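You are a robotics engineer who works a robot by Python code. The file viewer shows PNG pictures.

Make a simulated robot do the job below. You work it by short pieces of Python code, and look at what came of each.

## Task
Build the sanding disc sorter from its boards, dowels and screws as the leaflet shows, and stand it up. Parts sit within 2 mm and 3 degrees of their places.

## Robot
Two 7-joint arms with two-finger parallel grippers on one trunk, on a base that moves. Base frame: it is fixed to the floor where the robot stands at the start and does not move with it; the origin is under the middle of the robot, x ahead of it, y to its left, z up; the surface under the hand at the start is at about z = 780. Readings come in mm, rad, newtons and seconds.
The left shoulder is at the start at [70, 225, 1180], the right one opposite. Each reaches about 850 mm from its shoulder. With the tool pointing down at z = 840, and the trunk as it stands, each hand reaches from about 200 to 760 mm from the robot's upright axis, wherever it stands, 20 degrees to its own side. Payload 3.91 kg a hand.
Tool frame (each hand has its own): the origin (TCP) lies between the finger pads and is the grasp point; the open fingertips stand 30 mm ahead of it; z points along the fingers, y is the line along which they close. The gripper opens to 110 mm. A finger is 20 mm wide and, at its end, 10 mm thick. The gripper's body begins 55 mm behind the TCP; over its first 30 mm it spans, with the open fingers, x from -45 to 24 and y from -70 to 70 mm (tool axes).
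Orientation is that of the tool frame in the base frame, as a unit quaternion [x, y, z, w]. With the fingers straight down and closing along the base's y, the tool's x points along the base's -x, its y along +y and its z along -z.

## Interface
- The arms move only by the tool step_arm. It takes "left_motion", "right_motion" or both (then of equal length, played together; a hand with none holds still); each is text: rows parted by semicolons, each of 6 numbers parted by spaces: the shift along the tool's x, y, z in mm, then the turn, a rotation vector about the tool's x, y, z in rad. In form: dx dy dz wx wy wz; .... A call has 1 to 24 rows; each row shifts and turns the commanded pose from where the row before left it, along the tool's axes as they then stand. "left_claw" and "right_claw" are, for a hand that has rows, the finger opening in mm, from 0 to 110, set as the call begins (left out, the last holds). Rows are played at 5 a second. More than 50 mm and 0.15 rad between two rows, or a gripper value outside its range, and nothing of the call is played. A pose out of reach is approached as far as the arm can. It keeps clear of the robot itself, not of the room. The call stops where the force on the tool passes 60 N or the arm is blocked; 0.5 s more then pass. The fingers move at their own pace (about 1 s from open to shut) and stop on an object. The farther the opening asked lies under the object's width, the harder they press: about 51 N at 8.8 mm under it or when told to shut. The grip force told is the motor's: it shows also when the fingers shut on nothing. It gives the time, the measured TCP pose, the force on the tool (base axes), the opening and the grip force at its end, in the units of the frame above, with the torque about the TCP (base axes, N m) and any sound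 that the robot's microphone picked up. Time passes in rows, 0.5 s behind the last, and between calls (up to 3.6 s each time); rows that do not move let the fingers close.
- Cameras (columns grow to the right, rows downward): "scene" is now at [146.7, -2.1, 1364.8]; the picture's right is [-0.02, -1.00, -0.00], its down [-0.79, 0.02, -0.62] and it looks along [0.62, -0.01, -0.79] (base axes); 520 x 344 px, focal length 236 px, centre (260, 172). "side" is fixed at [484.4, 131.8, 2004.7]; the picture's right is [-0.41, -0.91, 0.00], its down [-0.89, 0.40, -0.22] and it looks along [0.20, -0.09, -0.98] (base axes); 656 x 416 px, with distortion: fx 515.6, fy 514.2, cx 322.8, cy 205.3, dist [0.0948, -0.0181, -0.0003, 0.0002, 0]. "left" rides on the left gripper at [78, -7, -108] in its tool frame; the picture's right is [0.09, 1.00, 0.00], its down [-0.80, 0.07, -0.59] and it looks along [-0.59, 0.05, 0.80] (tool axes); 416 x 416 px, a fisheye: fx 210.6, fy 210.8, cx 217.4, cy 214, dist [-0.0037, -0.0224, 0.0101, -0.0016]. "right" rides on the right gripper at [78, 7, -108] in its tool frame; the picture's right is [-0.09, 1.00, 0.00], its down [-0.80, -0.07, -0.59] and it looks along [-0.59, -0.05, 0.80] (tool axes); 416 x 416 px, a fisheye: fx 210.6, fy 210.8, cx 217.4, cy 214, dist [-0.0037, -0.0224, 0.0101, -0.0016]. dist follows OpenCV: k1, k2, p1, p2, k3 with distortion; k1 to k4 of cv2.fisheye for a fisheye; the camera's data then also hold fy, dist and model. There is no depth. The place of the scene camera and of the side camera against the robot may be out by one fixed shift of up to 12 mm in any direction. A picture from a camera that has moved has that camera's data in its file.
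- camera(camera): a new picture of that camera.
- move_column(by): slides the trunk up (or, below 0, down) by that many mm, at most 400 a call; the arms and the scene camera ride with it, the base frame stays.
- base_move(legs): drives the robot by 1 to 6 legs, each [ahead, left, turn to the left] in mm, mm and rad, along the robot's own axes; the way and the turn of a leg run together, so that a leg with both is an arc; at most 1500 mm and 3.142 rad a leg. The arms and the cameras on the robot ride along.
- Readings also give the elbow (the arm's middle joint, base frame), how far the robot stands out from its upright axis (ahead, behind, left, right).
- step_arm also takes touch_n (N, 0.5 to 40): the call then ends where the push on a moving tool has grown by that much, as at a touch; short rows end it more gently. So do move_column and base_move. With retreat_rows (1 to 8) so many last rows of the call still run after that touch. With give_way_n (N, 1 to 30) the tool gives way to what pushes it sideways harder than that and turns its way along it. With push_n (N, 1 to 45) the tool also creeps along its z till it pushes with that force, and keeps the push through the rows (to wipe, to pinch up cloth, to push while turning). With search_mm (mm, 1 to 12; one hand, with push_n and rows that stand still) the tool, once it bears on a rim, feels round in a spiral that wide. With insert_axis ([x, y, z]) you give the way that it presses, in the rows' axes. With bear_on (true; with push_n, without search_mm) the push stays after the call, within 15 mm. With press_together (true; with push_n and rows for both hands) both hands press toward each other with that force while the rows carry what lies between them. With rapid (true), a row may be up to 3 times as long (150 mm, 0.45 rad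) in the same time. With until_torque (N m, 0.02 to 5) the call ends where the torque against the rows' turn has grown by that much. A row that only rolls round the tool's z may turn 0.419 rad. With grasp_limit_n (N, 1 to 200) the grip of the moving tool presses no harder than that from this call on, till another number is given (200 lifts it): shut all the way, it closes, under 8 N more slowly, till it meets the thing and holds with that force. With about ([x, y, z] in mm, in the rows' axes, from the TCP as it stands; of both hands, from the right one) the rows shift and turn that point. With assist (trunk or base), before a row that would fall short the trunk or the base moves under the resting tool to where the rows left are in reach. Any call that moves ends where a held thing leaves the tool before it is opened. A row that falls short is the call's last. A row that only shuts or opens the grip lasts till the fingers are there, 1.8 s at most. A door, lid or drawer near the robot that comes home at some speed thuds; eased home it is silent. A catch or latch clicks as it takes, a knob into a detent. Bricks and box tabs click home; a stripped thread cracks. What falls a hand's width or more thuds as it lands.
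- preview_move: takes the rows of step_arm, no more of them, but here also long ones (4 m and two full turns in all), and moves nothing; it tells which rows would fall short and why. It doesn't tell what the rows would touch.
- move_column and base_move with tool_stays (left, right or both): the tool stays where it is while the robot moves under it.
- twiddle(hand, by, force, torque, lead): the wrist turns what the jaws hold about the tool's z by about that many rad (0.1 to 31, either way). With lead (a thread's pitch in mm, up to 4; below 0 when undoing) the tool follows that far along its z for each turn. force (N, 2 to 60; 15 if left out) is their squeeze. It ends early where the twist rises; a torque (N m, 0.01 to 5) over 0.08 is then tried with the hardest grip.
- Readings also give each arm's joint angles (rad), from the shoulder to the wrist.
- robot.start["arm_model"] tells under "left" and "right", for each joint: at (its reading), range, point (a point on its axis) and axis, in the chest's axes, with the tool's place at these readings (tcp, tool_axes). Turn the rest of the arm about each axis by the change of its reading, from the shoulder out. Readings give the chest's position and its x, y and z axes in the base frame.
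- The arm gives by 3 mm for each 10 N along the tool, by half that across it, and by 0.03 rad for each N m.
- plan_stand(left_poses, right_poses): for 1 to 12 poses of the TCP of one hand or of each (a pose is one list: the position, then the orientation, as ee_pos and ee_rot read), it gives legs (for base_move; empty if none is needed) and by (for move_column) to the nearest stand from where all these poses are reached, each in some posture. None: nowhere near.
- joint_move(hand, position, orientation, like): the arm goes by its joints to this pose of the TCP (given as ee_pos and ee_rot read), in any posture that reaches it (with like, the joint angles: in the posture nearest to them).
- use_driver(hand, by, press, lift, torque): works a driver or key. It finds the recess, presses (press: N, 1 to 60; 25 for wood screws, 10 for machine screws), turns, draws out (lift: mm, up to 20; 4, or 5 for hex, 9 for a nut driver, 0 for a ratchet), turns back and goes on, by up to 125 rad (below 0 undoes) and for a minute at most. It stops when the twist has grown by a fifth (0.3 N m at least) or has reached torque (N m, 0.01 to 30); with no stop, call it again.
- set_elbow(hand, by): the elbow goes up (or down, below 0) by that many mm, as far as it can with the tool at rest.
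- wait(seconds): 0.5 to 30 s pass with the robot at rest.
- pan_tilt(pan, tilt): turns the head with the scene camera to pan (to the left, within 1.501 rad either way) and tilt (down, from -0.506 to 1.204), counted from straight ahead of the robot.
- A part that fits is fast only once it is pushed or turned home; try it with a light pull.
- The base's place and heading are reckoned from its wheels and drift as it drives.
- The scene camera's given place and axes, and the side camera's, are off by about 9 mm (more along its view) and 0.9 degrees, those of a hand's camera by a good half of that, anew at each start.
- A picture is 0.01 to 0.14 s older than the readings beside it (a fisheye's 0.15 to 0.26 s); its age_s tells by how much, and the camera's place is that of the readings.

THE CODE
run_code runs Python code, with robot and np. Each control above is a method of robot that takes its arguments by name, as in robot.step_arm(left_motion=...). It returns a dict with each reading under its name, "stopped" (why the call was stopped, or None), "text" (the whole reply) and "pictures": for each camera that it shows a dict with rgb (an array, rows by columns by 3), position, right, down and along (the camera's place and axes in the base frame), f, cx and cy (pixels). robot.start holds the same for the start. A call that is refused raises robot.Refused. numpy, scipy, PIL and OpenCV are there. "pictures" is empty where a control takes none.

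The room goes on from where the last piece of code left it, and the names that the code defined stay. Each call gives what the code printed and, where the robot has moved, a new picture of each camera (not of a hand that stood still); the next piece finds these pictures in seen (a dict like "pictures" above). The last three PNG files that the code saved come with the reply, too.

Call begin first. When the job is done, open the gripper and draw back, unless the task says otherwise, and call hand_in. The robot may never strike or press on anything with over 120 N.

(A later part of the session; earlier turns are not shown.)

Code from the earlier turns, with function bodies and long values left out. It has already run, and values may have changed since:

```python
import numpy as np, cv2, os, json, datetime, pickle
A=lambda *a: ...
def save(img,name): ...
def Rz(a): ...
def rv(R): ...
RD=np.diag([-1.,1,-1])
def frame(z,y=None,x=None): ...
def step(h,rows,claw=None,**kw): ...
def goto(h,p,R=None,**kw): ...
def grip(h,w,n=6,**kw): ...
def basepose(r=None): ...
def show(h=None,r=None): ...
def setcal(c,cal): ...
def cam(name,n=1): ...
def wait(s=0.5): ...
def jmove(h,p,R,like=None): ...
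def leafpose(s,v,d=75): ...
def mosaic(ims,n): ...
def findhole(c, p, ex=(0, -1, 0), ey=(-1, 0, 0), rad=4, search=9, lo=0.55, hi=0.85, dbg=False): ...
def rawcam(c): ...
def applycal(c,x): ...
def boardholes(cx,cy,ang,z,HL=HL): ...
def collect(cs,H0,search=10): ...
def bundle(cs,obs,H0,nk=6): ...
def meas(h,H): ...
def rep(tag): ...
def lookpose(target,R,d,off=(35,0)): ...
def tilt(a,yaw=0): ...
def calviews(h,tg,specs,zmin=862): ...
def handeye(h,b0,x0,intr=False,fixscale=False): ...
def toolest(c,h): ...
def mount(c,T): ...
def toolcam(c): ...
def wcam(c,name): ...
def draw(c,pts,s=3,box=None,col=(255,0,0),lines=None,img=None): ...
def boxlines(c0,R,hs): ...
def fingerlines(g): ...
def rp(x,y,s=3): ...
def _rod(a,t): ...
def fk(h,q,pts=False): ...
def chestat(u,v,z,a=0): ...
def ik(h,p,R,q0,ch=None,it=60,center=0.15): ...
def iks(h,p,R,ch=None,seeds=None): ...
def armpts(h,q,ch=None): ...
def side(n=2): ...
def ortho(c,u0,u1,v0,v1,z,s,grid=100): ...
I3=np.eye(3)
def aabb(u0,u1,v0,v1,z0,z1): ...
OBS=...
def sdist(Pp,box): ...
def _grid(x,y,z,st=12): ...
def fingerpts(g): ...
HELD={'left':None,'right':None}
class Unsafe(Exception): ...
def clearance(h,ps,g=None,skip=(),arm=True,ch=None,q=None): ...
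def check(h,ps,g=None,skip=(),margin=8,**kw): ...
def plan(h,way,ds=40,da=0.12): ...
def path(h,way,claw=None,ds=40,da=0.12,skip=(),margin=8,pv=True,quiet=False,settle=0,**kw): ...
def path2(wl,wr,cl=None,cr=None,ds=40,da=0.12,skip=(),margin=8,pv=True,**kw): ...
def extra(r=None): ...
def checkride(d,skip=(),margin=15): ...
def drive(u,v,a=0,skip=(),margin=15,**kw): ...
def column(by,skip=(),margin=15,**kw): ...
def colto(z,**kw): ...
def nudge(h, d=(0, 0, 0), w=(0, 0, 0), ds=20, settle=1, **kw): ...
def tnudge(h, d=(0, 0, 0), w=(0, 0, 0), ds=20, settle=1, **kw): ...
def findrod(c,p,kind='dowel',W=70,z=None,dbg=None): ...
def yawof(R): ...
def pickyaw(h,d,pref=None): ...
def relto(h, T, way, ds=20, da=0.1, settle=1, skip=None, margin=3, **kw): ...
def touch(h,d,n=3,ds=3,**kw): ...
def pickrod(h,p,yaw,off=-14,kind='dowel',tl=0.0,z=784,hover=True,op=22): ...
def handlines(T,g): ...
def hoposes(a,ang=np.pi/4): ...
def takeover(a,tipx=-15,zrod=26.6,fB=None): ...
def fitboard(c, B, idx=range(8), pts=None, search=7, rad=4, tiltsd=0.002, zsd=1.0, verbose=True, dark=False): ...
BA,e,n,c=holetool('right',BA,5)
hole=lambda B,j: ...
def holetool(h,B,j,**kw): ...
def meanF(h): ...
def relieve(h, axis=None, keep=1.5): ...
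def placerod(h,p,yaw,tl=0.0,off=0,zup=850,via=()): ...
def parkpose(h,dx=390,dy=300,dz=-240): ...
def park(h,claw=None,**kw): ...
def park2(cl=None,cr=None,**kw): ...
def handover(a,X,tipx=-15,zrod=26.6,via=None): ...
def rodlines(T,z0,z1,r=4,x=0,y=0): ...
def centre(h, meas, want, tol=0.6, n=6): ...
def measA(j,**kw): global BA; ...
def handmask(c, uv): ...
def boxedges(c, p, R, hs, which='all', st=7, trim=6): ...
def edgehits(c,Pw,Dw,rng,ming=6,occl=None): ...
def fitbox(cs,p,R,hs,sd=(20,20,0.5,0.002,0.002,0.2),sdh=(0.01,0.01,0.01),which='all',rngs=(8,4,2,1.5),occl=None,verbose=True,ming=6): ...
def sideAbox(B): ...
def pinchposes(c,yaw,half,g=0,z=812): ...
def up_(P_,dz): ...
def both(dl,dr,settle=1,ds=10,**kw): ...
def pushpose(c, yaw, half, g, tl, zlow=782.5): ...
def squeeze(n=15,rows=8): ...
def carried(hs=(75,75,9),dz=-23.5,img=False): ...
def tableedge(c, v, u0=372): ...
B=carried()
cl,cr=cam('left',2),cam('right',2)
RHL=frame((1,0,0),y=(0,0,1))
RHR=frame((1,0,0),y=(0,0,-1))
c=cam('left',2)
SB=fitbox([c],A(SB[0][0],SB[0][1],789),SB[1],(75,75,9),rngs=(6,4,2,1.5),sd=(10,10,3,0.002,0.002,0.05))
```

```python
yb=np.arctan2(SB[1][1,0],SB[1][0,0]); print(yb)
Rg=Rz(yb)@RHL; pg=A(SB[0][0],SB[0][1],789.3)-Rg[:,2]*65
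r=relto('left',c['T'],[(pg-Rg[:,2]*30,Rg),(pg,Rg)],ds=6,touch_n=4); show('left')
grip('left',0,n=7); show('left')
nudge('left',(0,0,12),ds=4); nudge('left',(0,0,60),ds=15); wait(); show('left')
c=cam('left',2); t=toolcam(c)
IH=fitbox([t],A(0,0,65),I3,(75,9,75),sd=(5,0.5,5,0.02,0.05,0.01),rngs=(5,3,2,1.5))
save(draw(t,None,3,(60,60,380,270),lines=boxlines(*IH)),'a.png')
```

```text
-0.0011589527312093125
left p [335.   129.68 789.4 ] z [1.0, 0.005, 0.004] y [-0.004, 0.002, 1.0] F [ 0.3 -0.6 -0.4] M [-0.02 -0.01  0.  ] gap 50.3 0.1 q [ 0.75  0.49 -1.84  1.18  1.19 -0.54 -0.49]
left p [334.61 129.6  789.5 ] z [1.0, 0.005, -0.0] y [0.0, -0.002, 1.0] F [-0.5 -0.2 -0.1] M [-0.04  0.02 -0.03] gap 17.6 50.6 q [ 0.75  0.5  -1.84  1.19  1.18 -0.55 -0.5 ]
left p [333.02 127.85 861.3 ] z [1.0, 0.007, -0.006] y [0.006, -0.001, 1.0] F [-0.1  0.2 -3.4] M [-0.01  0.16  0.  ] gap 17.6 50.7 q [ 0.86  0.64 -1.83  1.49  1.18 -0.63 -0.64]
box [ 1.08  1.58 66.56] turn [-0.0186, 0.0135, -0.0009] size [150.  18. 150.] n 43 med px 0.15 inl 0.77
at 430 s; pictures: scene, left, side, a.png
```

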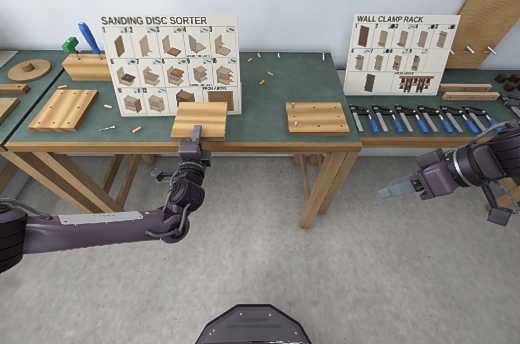

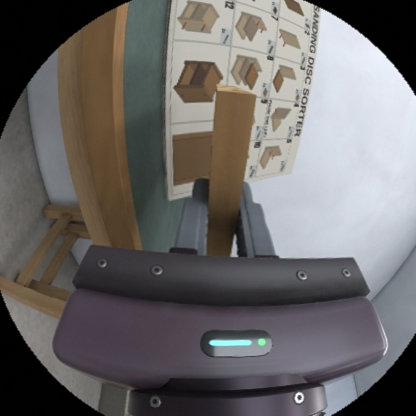

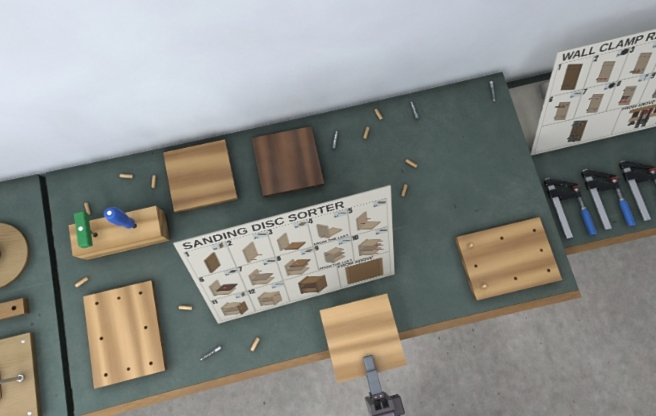

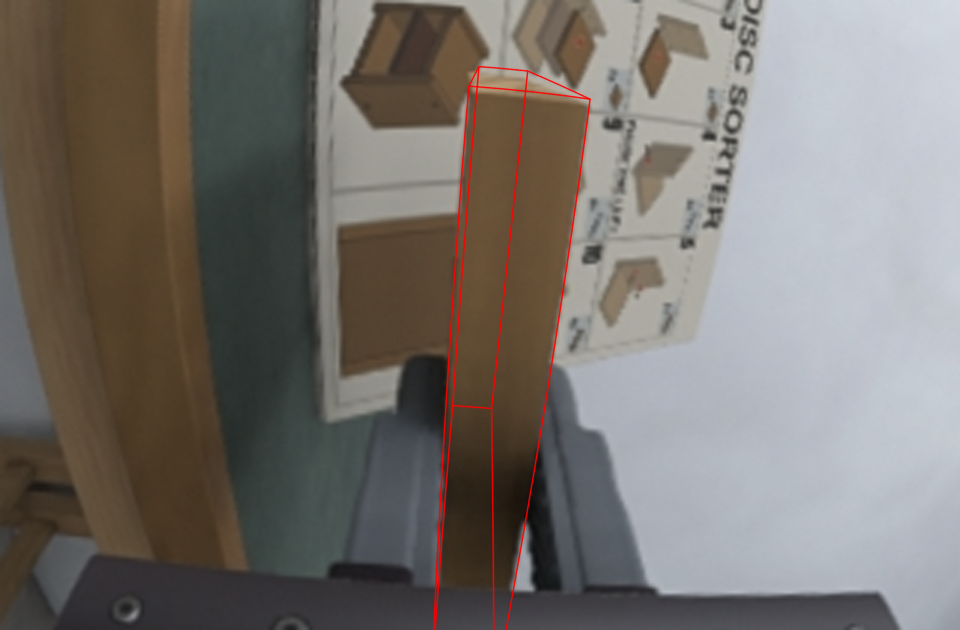

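```python
OBS.pop('shelf')
def heldbox(c,hs): return _grid((-hs[0],hs[0]),(-hs[1],hs[1]),(-hs[2],hs[2]),20)+A(c)
HELD['left']=heldbox((0,0,66),(75,9,75))
path('left',[(A(300,130,950),frame((1,0,-0.5),x=(0,1,0))),(A(260,120,1010),tilt(0,-np.pi/2))],da=0.08,ds=25); show('left')
goto('left',A(190,100,1000),None)
column(90)
drive(-20,-170,0); show()
X=A(470,-170,965); RA,_=hoposes('left'); RB=frame(RA[:,0],y=(-1,0,0)); print(RB[:,0])
path2([(X-RA[:,2]*66,RA)],[(X-RB[:,2]*135,RB)],cr=50,da=0.08,ds=25); wait(); show()
cl,cr=cam('left',2),cam('right',2); TA=cl['T']
SH=fitbox([cl,cr],TA[0]+TA[1]@A(1,0,66),TA[1],(75,9,75),sd=(5,1,5,0.02,0.08,0.01),rngs=(6,3,2,1.5))
print('in left',TA[1].T@(SH[0]-TA[0]),rv(TA[1].T@SH[1]).round(3).tolist())
save(mosaic([draw(c,None,3,(80,20,360,270),lines=boxlines(*SH)) for c in(cl,cr)],2),'a.png')
```

```text
left p [ 258.78  121.71 1011.1 ] z [0.014, 0.001, -1.0] y [1.0, -0.003, 0.014] F [ 0.5  0.1 -3.3] M [-0.01 -0.    0.01] gap 17.6 50.9 q [ 1.98  0.5  -1.9   1.5  -1.47  0.35  0.96]
left p [ 446.4   -42.75 1089.6 ] z [0.005, -0.004, -1.0] y [1.0, -0.003, 0.005] F [ 0.1 -0.3 -2.7] M [ 0.04 -0.04 -0.04] gap 17.6 50.6 q [ 2.12  0.55 -2.02  1.84 -1.3   0.4   1.24]
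right p [ 370.65 -473.51 1037.6 ] z [0.209, 0.461, -0.862] y [-0.564, 0.777, 0.279] F [-0.   0.2  0.7] M [-0.    0.02 -0.05] gap 39.8 0.0 q [ 1.96  1.66 -1.97  2.15 -1.14  0.28  1.56]
base [-23.404, -167.317, -0.009] chest z 1279.0 t 439.4
[-0.   -0.71 -0.71]
left p [ 469.18 -124.17 1011.7 ] z [0.003, -0.706, -0.708] y [1.0, -0.0, 0.005] F [-0.5  0.  -3.6] M [ 0.13 -0.    0.  ] gap 17.6 50.9 q [ 1.62  0.83 -1.9   1.79 -0.6   0.4   1.08]
right p [ 473.42 -264.45 1059.4 ] z [-0.002, 0.705, -0.709] y [-1.0, -0.001, 0.003] F [-0.  -0.4  0. ] M [-0.01 -0.01 -0.02] gap 49.9 0.0 q [ 1.79  0.94 -1.96  1.82 -0.66  0.53  1.08]
base [-23.404, -167.317, -0.009] chest z 1285.2 t 443.8
box [ 469.57 -171.79  965.34] turn [0.0043, 0.0044, -0.0079] size [150.  18. 150.] n 101 med px 0.16 inl 0.9
in left [-1.18  0.18 66.7 ] [0.004, 0.004, -0.008]
at 444 s; pictures: scene, right, left, side, a.png
```

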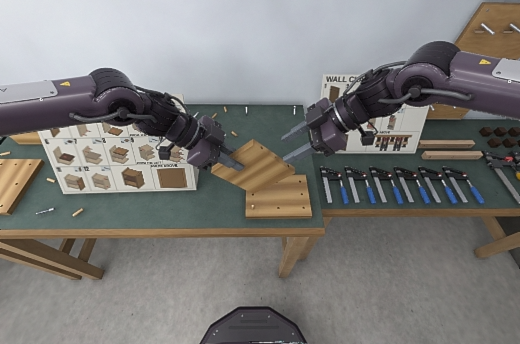

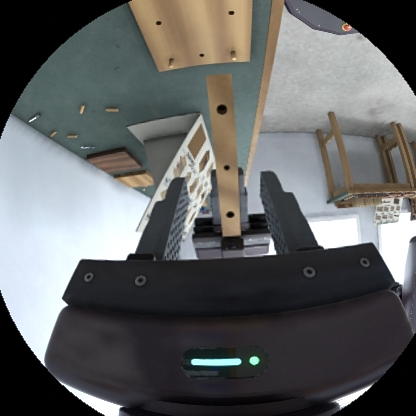

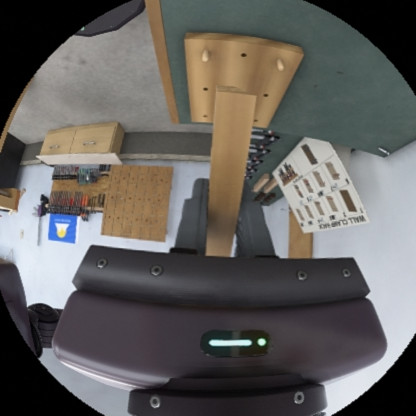

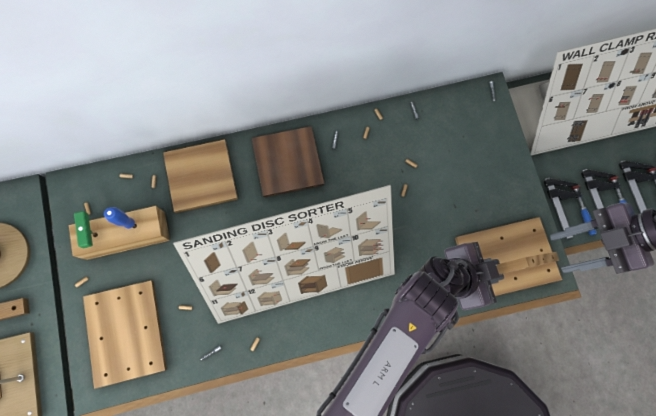

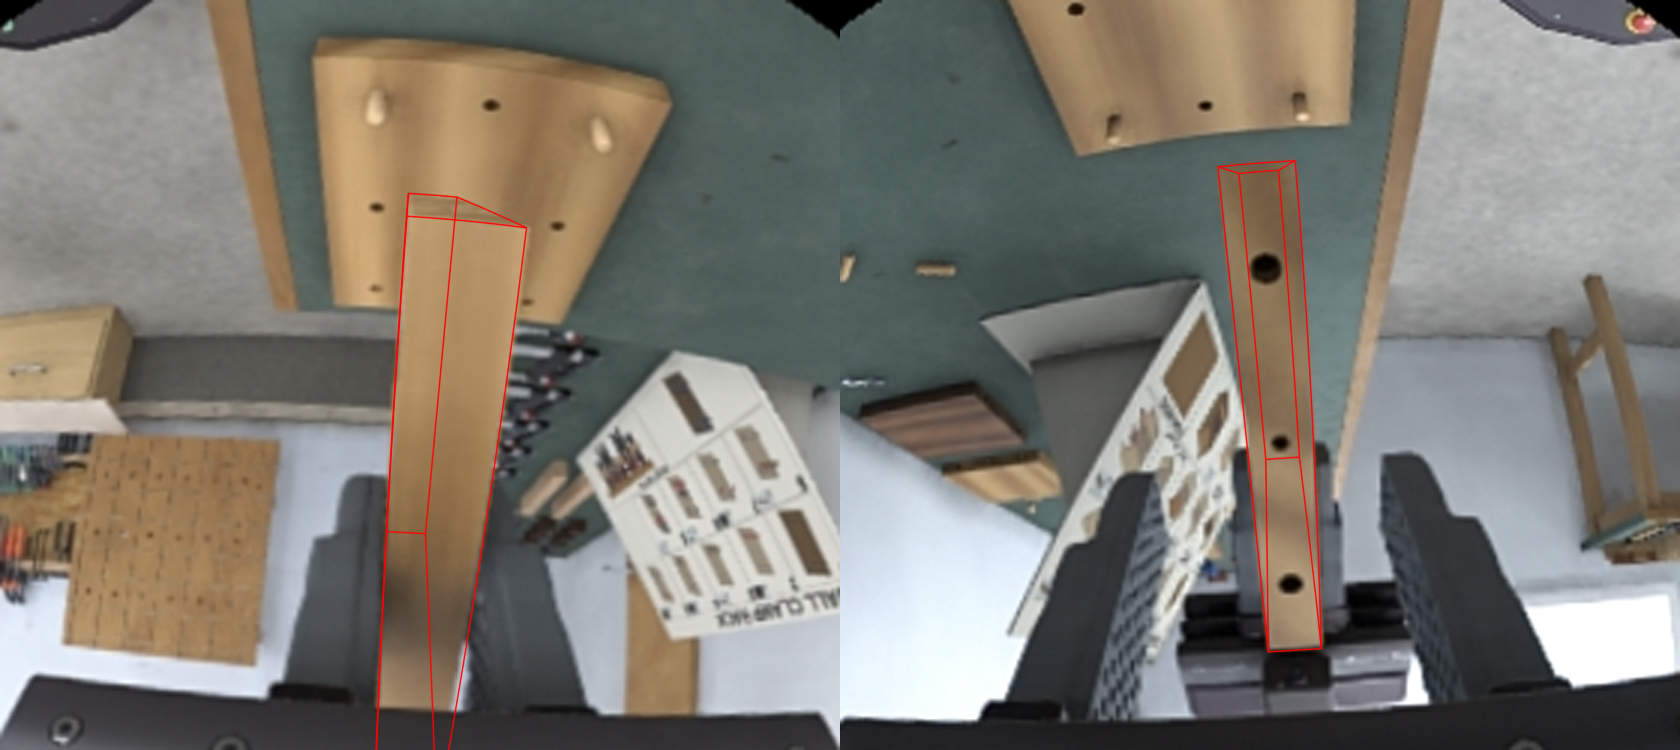

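```python
RBt=frame(SH[1][:,0],y=-SH[1][:,1]); pBt=SH[0]-RBt[:,2]*45
relto('right',cr['T'],[(pBt-RBt[:,2]*65,RBt),(pBt,RBt)],ds=15,settle=2); show()
grip('right',0,n=7); show()
grip('left',50,n=4); HELD['left']=None; HELD['right']=heldbox((0,0,45),(75,9,75))
tnudge('left',(0,0,-80)); show()
cr=cam('right',2); t=toolcam(cr)
IH=fitbox([t],A(0,0,45),I3,(75,9,75),sd=(3,0.5,3,0.01,0.01,0.01),rngs=(5,3,2,1.5))
f=findhole(t,IH[0]+IH[1]@A(48,0,-75),IH[1][:,0],IH[1][:,1],search=3); print(f['p'],f['r'])
save(draw(t,None,3,(60,20,380,270),lines=boxlines(*IH)),'a.png')
```

```text
left p [ 469.04 -123.99 1011.9 ] z [0.002, -0.707, -0.707] y [1.0, -0.001, 0.004] F [-0.1  0.7 -3.3] M [ 0.15  0.01 -0.02] gap 17.6 51.0 q [ 1.62  0.83 -1.9   1.79 -0.6   0.4   1.08]
right p [ 468.83 -203.17  997.1 ] z [0.0, 0.712, -0.702] y [-1.0, 0.002, 0.002] F [1.  0.4 0.3] M [ 0.01 -0.01  0.  ] gap 49.9 0.1 q [ 1.61  0.77 -1.94  1.76 -0.54  0.39  1.1 ]
base [-23.404, -167.317, -0.009] chest z 1285.2 t 445.8
left p [ 469.2  -123.76 1011.8 ] z [0.0, -0.707, -0.707] y [1.0, -0.0, 0.001] F [-0.4  0.3 -2.6] M [ 0.1   0.07 -0.02] gap 17.6 50.7 q [ 1.62  0.83 -1.9   1.79 -0.6   0.4   1.09]
right p [ 468.72 -203.09  997.1 ] z [0.0, 0.712, -0.702] y [-1.0, 0.002, 0.002] F [-0.4 -0.6  0.1] M [ 0.05 -0.07  0.03] gap 17.6 51.3 q [ 1.61  0.77 -1.94  1.76 -0.54  0.39  1.1 ]
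base [-23.404, -167.317, -0.009] chest z 1285.2 t 448.0
left p [ 469.69  -67.47 1069.2 ] z [-0.002, -0.707, -0.708] y [1.0, -0.002, -0.0] F [0.1 0.1 0.1] M [-0.01  0.01  0.  ] gap 49.7 0.1 q [ 1.75  0.99 -1.87  1.84 -0.74  0.53  1.05]
right p [ 468.3  -202.56  996.4 ] z [-0.002, 0.708, -0.706] y [-1.0, 0.003, 0.006] F [ 0.6  0.  -0.4] M [-0.13 -0.02 -0.03] gap 17.6 50.3 q [ 1.61  0.77 -1.94  1.76 -0.54  0.39  1.1 ]
base [-23.502, -167.337, -0.009] chest z 1285.0 t 450.8
box [ 0.54  0.1  45.36] turn [0.003, -0.0004, -0.0011] size [150.  18. 150.] n 10 med px 0.13 inl 1.0
[ 48.5    0.27 -29.62] 3.973986891111873
at 451 s; pictures: scene, right, left, side, a.png
```

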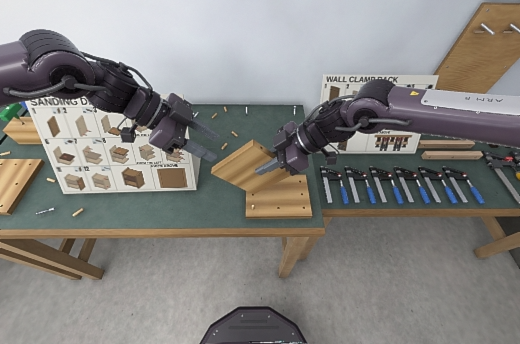

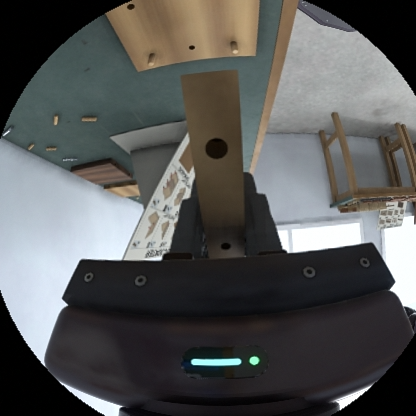

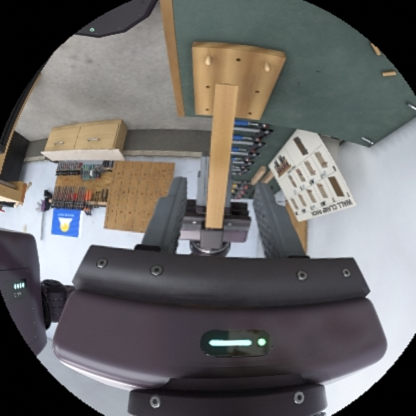

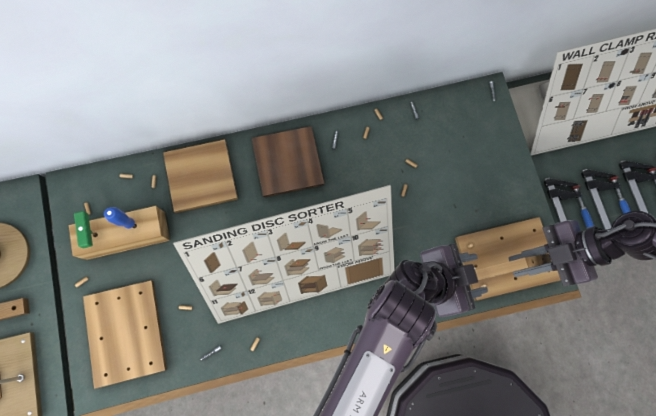

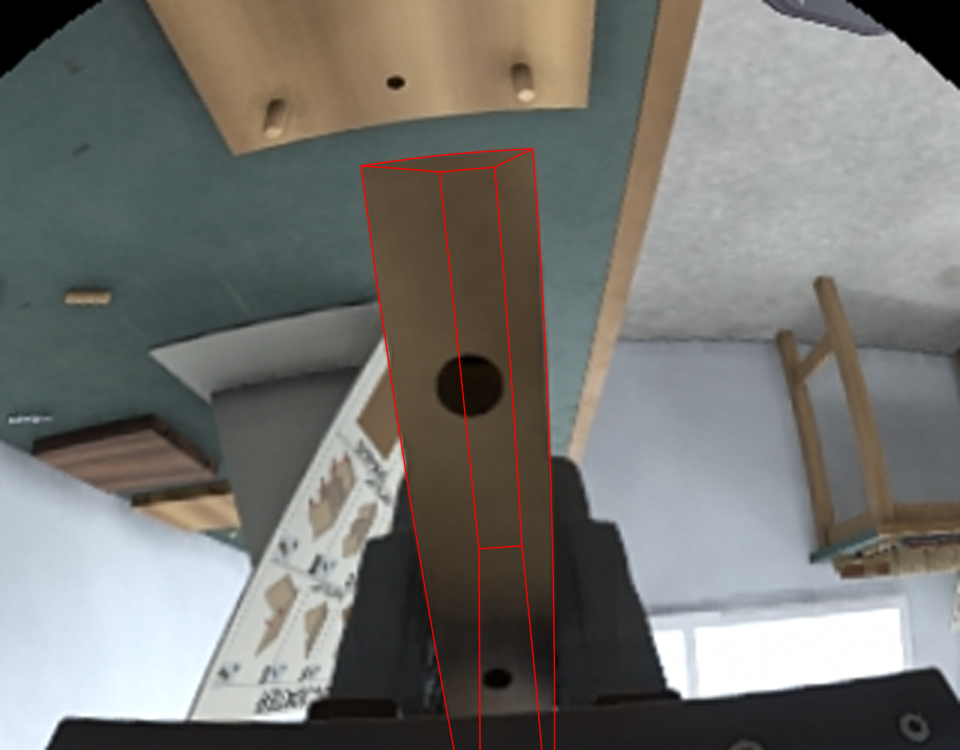

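```python
goto('left',A(470,20,1030),None)
yA=np.arctan2(BA[1][1,0],BA[1][0,0])-np.pi/2
RS=tilt(0,yA)
path('right',[(A(480,-200,1010),tilt(0,0.8)),(hole(BA,6)+A(0,0,120.4+18+25),RS)],da=0.08,ds=20,settle=2)
def measrow(row,idx):
    def m():
        global BA,LASTYAW
        c=cam('right',2); BA=fitboard(c,BA,idx=idx,verbose=False); T=c['T']
        q=BA[0]+BA[1]@A(row,0,0); Rr=T[1].T@BA[1]; LASTYAW=np.arctan2(-Rr[0,0],Rr[1,0])
        return T[1].T@(q-T[0]),Rr[:,2]
    return m
m=measrow(78,[0,1,2,3,4]); print(m(),LASTYAW)
def centre_yaw(h,m,want,yaw0=0,tol=0.5,ytol=0.003,n=8):
    want=A(want)
    for i in range(n):
        e,nn=m(); d=e-want; w=np.cross(A(0,0,1),-nn); dy=LASTYAW-yaw0
        print('  ',e,w.round(4).tolist(),round(dy,4))
        if np.abs(d[:2]).max()<tol and abs(d[2])<2 and np.linalg.norm(w)<0.006 and abs(dy)<ytol: break
        if np.linalg.norm(d[:2])>25: raise Unsafe('target far off %s'%e)
        g=1 if i==0 else 0.6
        if np.linalg.norm(w)<0.004: w=w*0
        w=w*0.8; w[2]=dy*0.8 if abs(dy)>ytol*0.6 else 0
        tnudge(h,d*A(g,g,1)-np.cross(w,want),w,settle=2)
    return e
centre_yaw('right',m,(0.5,0,120.4+18+8)); show('right')
path('left',[(A(490,-60,930),RA),(A(492,-108,865),RA)],claw=110,settle=2)
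cl=cam('left',2); cr=cam('right'); TB=cr['T']
SHp=fitbox([cl],TB[0]+TB[1]@IH[0],TB[1],(75,9,75),sd=(3,1,3,0.003,0.01,0.003),rngs=(4,2,1.5))
SAp=fitbox([cl],*sideAbox(BA),sd=(3,3,1,0.002,0.002,0.005),rngs=(4,2,1.5),occl=[(SHp[0],SHp[1],SHp[2]-1.5)])
print('shelf in side',SAp[1].T@(SHp[0]+SHp[1]@A(0,0,75)-SAp[0]),rv(SAp[1].T@SHp[1]@RD.T@Rz(np.pi/2)).round(4).tolist())
ls=[(SHp[0]+SHp[1]@A(x,0,75),SHp[0]+SHp[1]@A(x,0,105)) for x in(-48,48)]
save(draw(cl,None,4,(80,80,360,270),lines=boxlines(*SHp)+boxlines(*SAp)+ls),'a.png')
```

```text
(array([  4.88,  -1.57, 164.67]), array([-0.,  0., -1.])) 0.002626527362790119
   [  4.9   -1.58 164.71] [0.0023, 0.0016, -0.0] 0.0025
   [  0.22  -0.65 147.7 ] [0.0024, 0.0023, -0.0] 0.0028
   [  0.16   0.38 145.75] [0.002, 0.0031, -0.0] 0.0037
   [  0.7   -0.34 145.93] [0.0002, 0.0008, -0.0] -0.0068
   [  0.45  -0.13 145.9 ] [0.0005, 0.001, -0.0] -0.0054
   [ -0.38   1.   146.  ] [-0.0015, 0.0001, 0.0] 0.004
   [  0.87  -0.02 146.81] [-0.0017, 0.0005, 0.0] 0.0035
   [  0.78  -0.38 146.91] [-0.0007, 0.0006, 0.0] 0.0032
right p [ 491.46 -169.38  944.7 ] z [0.006, 0.001, -1.0] y [-0.001, 1.0, 0.001] F [ 0.3  0.8 -2. ] M [-0.02  0.04  0.01] gap 17.6 51.1 q [ 1.64  0.11 -1.9   1.3  -1.26  0.14  2.77]
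box [ 491.6  -169.    899.04] turn [-0.0, 0.0006, -0.0] size [150.  18. 150.] n 13 med px 0.06 inl 1.0
box [ 493.3  -247.36  789.07] turn [-0.001, -0.0001, -0.0024] size [200. 150.  18.] n 52 med px 0.07 inl 0.94
shelf in side [78.52  0.99 34.74] [-0.0061, 0.0023, -0.0028]
at 466 s; pictures: scene, right, left, side, a.png
```

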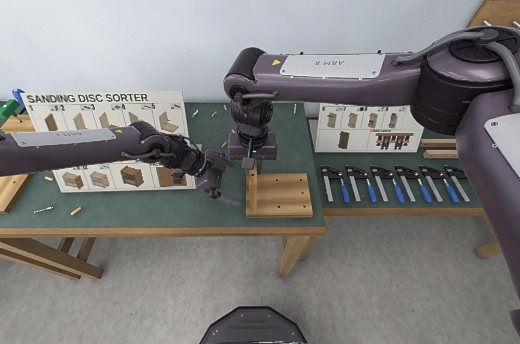

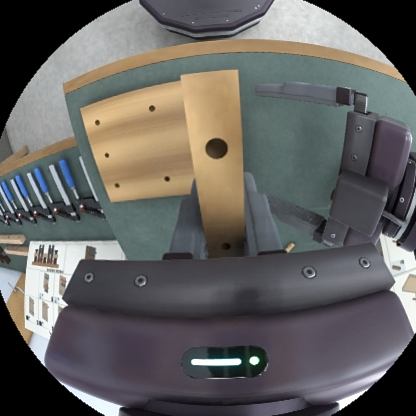

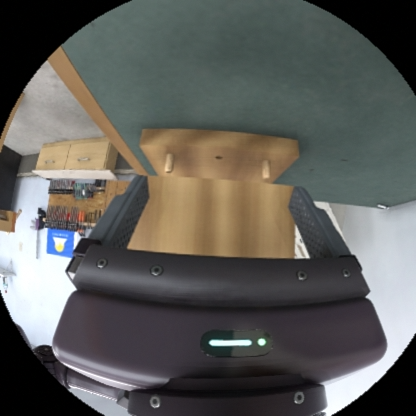

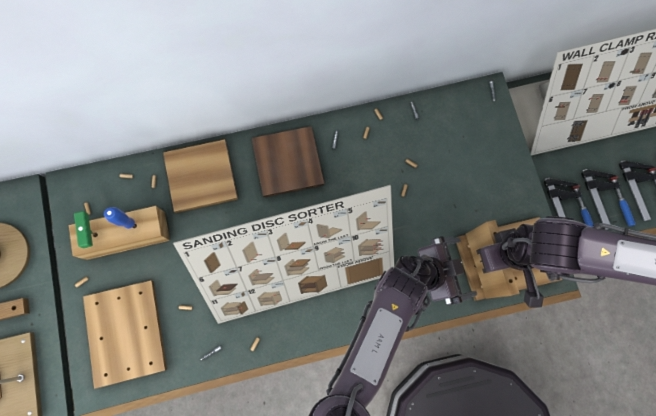

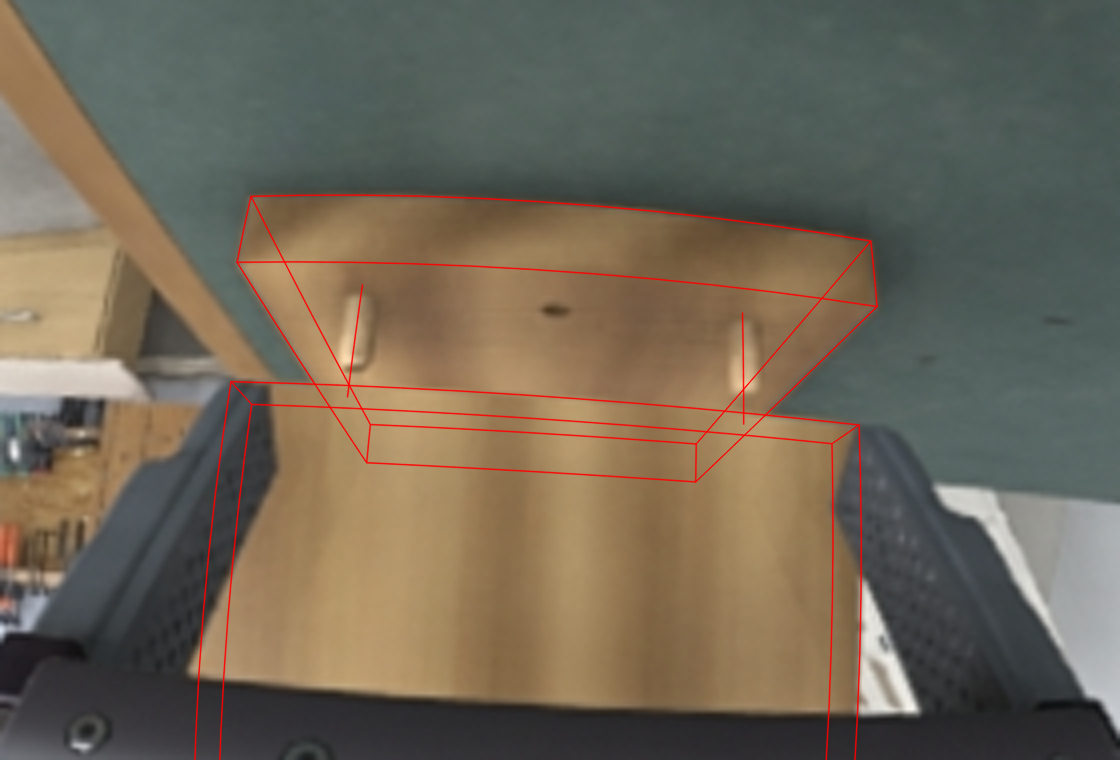

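```python
grip('left',0,n=6)
def sideview(row=78,img='a.png'):
    cl=cam('left',2); cr=cam('right'); TB=cr['T']
    SHp=fitbox([cl],TB[0]+TB[1]@IH[0],TB[1],(75,9,75),sd=(3,1,3,0.003,0.01,0.003),rngs=(4,2,1.5),verbose=False)
    SAp=fitbox([cl],*sideAbox(BA),sd=(3,3,1,0.002,0.002,0.005),rngs=(4,2,1.5),occl=[(SHp[0],SHp[1],SHp[2]-1.5)],verbose=False)
    print('shelf foot in side',SAp[1].T@(SHp[0]+SHp[1]@A(0,0,75)-SAp[0])-A(row,0,9),rv(SAp[1].T@SHp[1]@RD.T@Rz(np.pi/2)).round(4).tolist())
    save(draw(cl,None,4,(80,80,360,270),lines=boxlines(*SHp)),img); return cl
sideview()
r=tnudge('right',(0,0,24),ds=1.5,settle=0,touch_n=6); show('right'); print(m(),LASTYAW)
cl=sideview(img='b.png')
```

```text
shelf foot in side [-0.59  0.55 25.41] [-0.0085, 0.0025, -0.0014]
right p [ 493.18 -168.84  933.5 ] z [0.008, 0.001, -1.0] y [-0.001, 1.0, 0.001] F [-0.   0.7 -4.4] M [ 0.03 -0.06  0.  ] gap 17.6 51.2 q [ 1.62  0.1  -1.91  1.29 -1.25  0.12  2.77]
STOPPED stopped in row 11 (right hand): the force on the tool changed by as much as was asked; the commanded pose now lies on the row's line, as far along as the tool got
(array([  1.17,  -0.17, 135.15]), array([-0.01, -0.  , -1.  ])) 0.0007770433691119029
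shelf foot in side [ 0.39  0.24 14.54] [-0.0069, 0.0031, 0.0031]
at 472 s; pictures: scene, right, left, side, a.png, b.png
```

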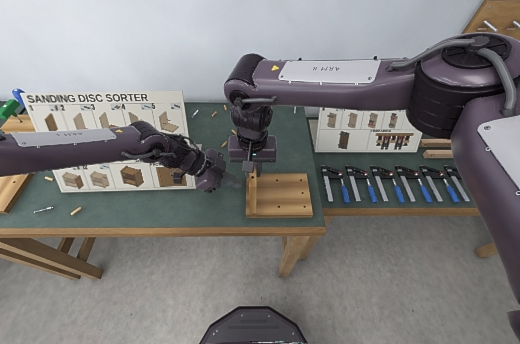

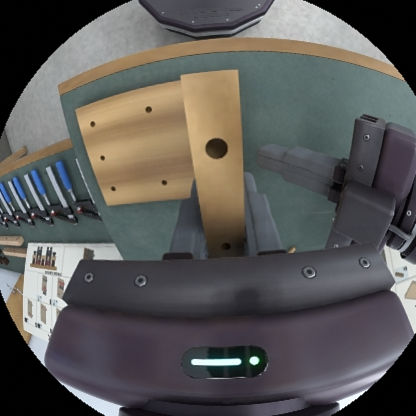

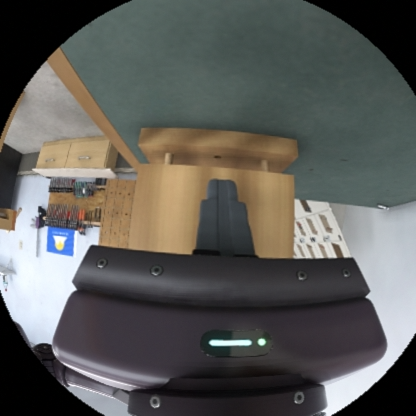

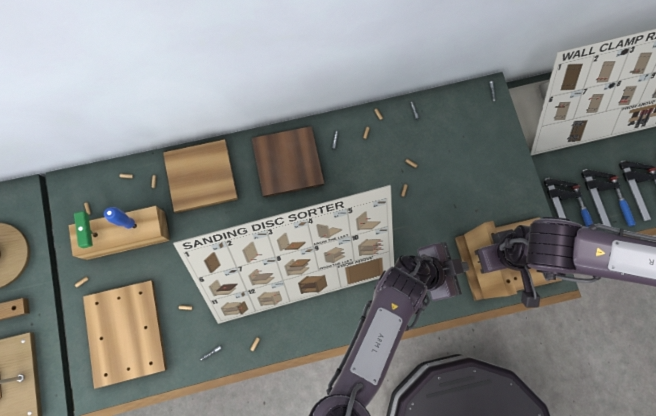

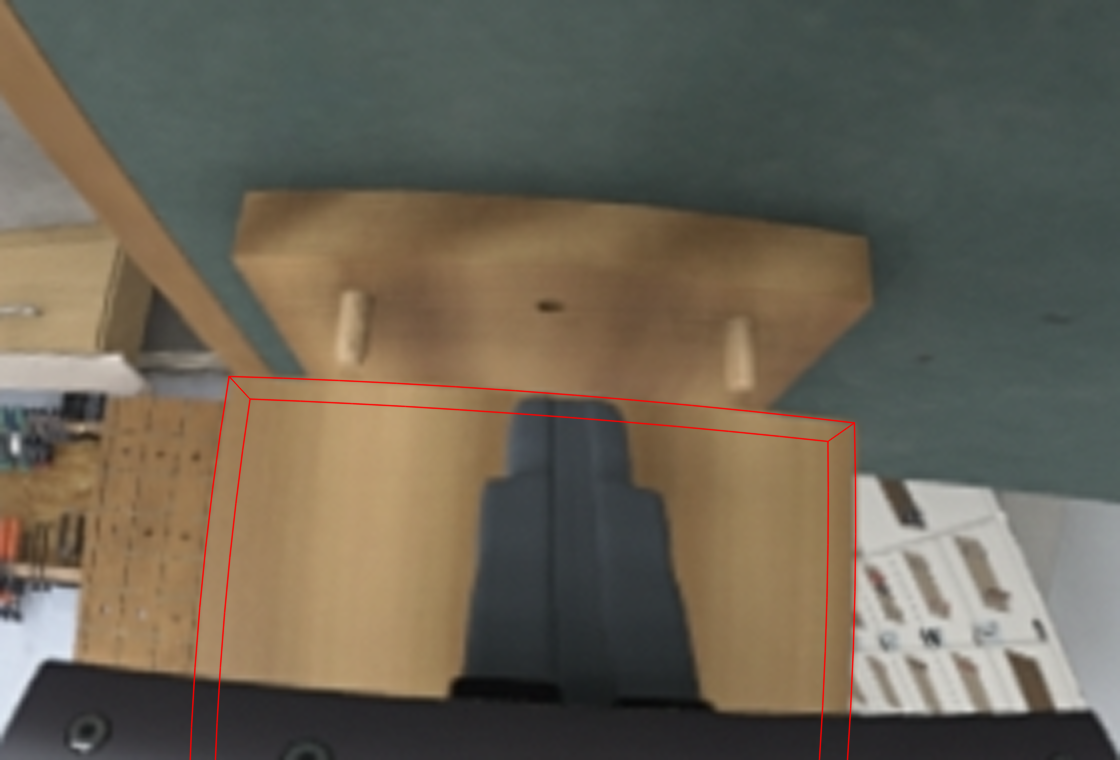

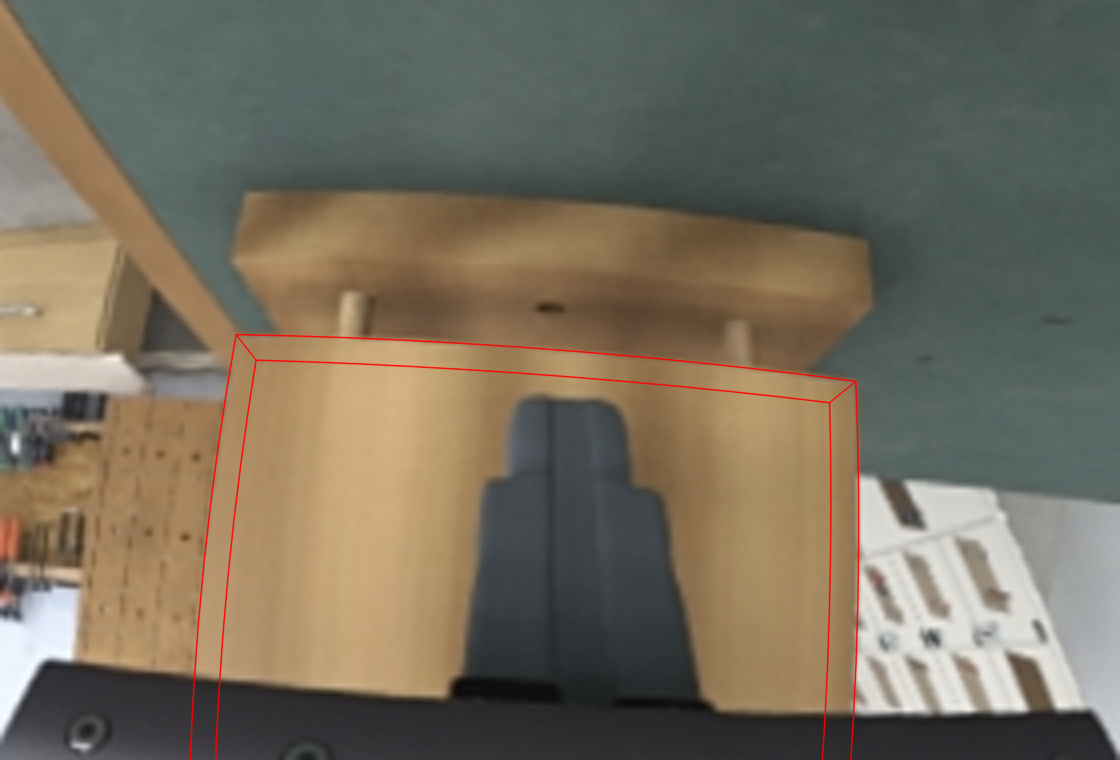

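```python
def inhand():
    t=toolcam(cam('right')); return fitbox([t],IH[0],IH[1],(75,9,75),sd=(3,0.5,6,0.01,0.02,0.01),rngs=(12,6,3,2,1.5),verbose=False)
for F in(15,25,35):
    r=step('right',[np.zeros(6)]*10,push_n=F); show('right'); extra()
    IH=inhand(); print(IH[0],m()); cl=sideview(img='a.png')
```

```text
right p [ 492.85 -170.23  930.9 ] z [0.006, 0.001, -1.0] y [0.003, 1.0, 0.001] F [-0.1 -0.6 13.6] M [-0.06  0.19  0.06] gap 17.6 51.5 q [ 1.61  0.1  -1.91  1.27 -1.25  0.13  2.75]
[ 0.53  0.13 45.  ] (array([  1.21,  -0.18, 133.75]), array([-0.01, -0.  , -1.  ]))
shelf foot in side [ 0.59  0.4  12.94] [-0.0079, 0.002, 0.0052]
right p [ 493.46 -168.17  928.  ] z [0.002, 0.002, -1.0] y [-0.001, 1.0, 0.002] F [-1.8 -2.  21.7] M [-0.28  0.22  0.07] gap 17.6 50.4 q [ 1.6   0.1  -1.91  1.26 -1.25  0.13  2.75]
[ 0.5   0.14 44.92] (array([  0.98,  -0.28, 131.84]), array([-0.,  0., -1.]))
shelf foot in side [ 0.63  0.53 11.04] [-0.0069, 0.0002, 0.0113]
right p [ 493.42 -168.99  927.4 ] z [0.002, 0.0, -1.0] y [-0.001, 1.0, 0.0] F [-2.6 -1.6 31. ] M [-0.33  0.28  0.08] gap 17.6 51.1 q [ 1.6   0.09 -1.91  1.24 -1.25  0.13  2.74]
[ 0.46  0.15 44.89] (array([  1.  ,  -0.35, 129.4 ]), array([-0., -0., -1.]))
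shelf foot in side [0.4  0.25 8.68] [-0.0053, 0.0022, 0.0079]
at 478 s; pictures: scene, right, side, a.png
```

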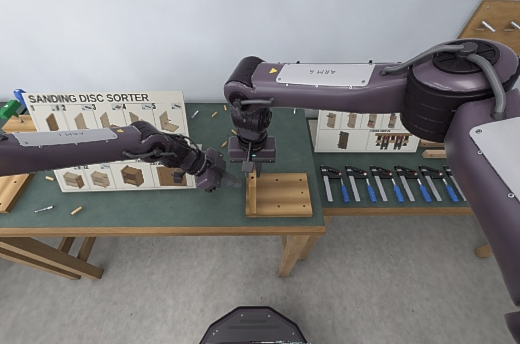

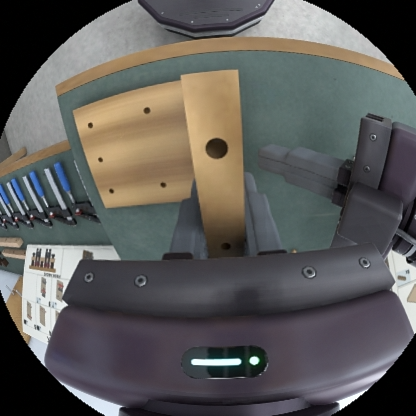

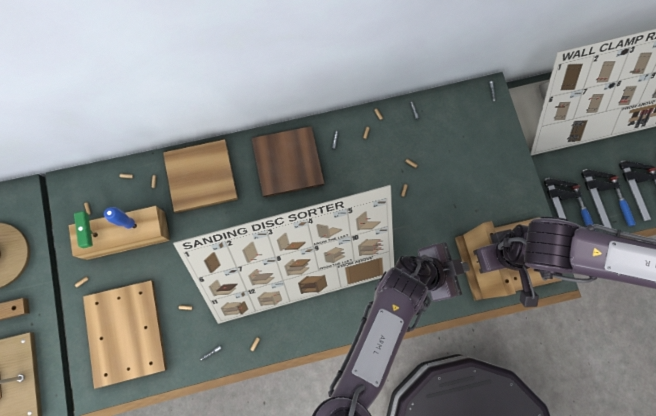

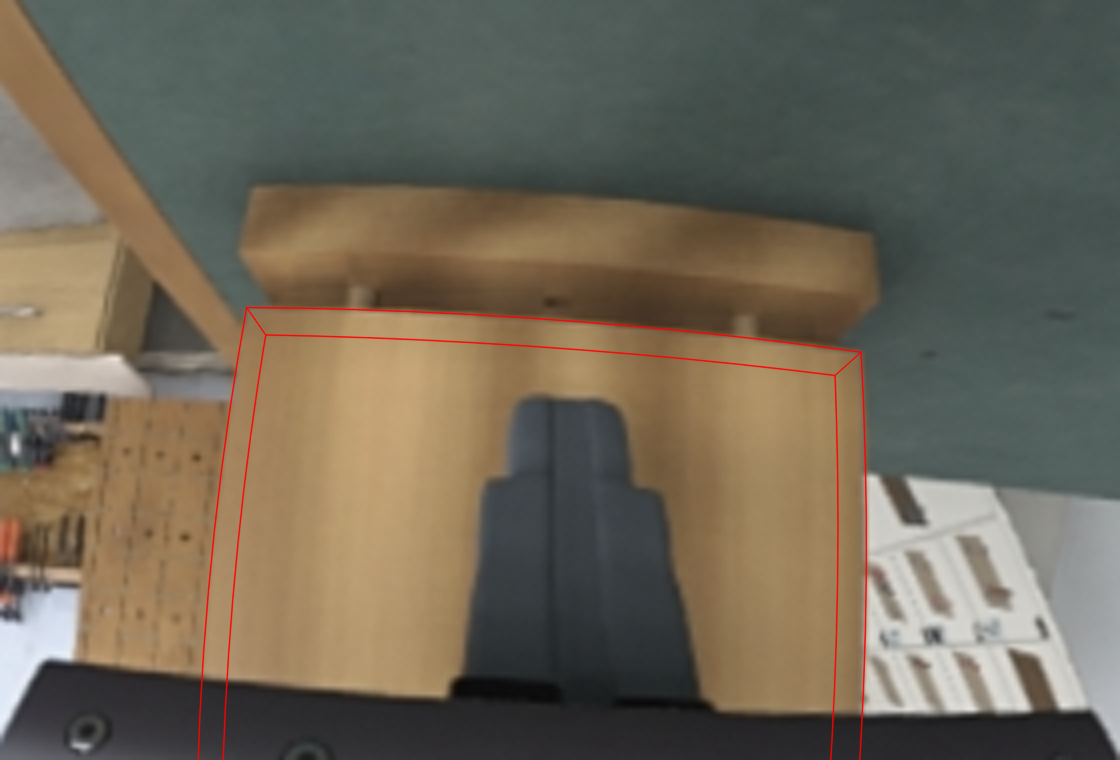

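```python
for F in(45,45):
    r=step('right',[np.zeros(6)]*14,push_n=F); show('right'); extra()
    IH=inhand(); print(IH[0],m()); cl=sideview(img='a.png')
```

```text
right p [ 492.2  -169.54  924.2 ] z [0.006, 0.003, -1.0] y [-0.003, 1.0, 0.003] F [-3.1 -1.9 42.7] M [-0.42  0.31  0.06] gap 17.6 51.3 q [ 1.59  0.09 -1.92  1.23 -1.25  0.13  2.73]
[ 0.36  0.14 44.51] (array([  1.45,  -0.3 , 127.1 ]), array([-0.01, -0.  , -1.  ]))
shelf foot in side [0.55 0.37 6.58] [-0.0054, 0.0002, 0.0097]
right p [ 492.3  -169.52  923.8 ] z [0.01, 0.001, -1.0] y [-0.003, 1.0, 0.001] F [-5.  -3.4 42. ] M [-0.45  0.18  0.04] gap 17.6 51.1 q [ 1.59  0.09 -1.92  1.23 -1.25  0.12  2.73]
[ 0.3   0.13 44.09] (array([  1.93,  -0.25, 126.53]), array([-0.01, -0.  , -1.  ]))
shelf foot in side [0.27 0.24 6.32] [-0.0038, 0.0017, 0.0088]
at 484 s; pictures: scene, side, a.png
```

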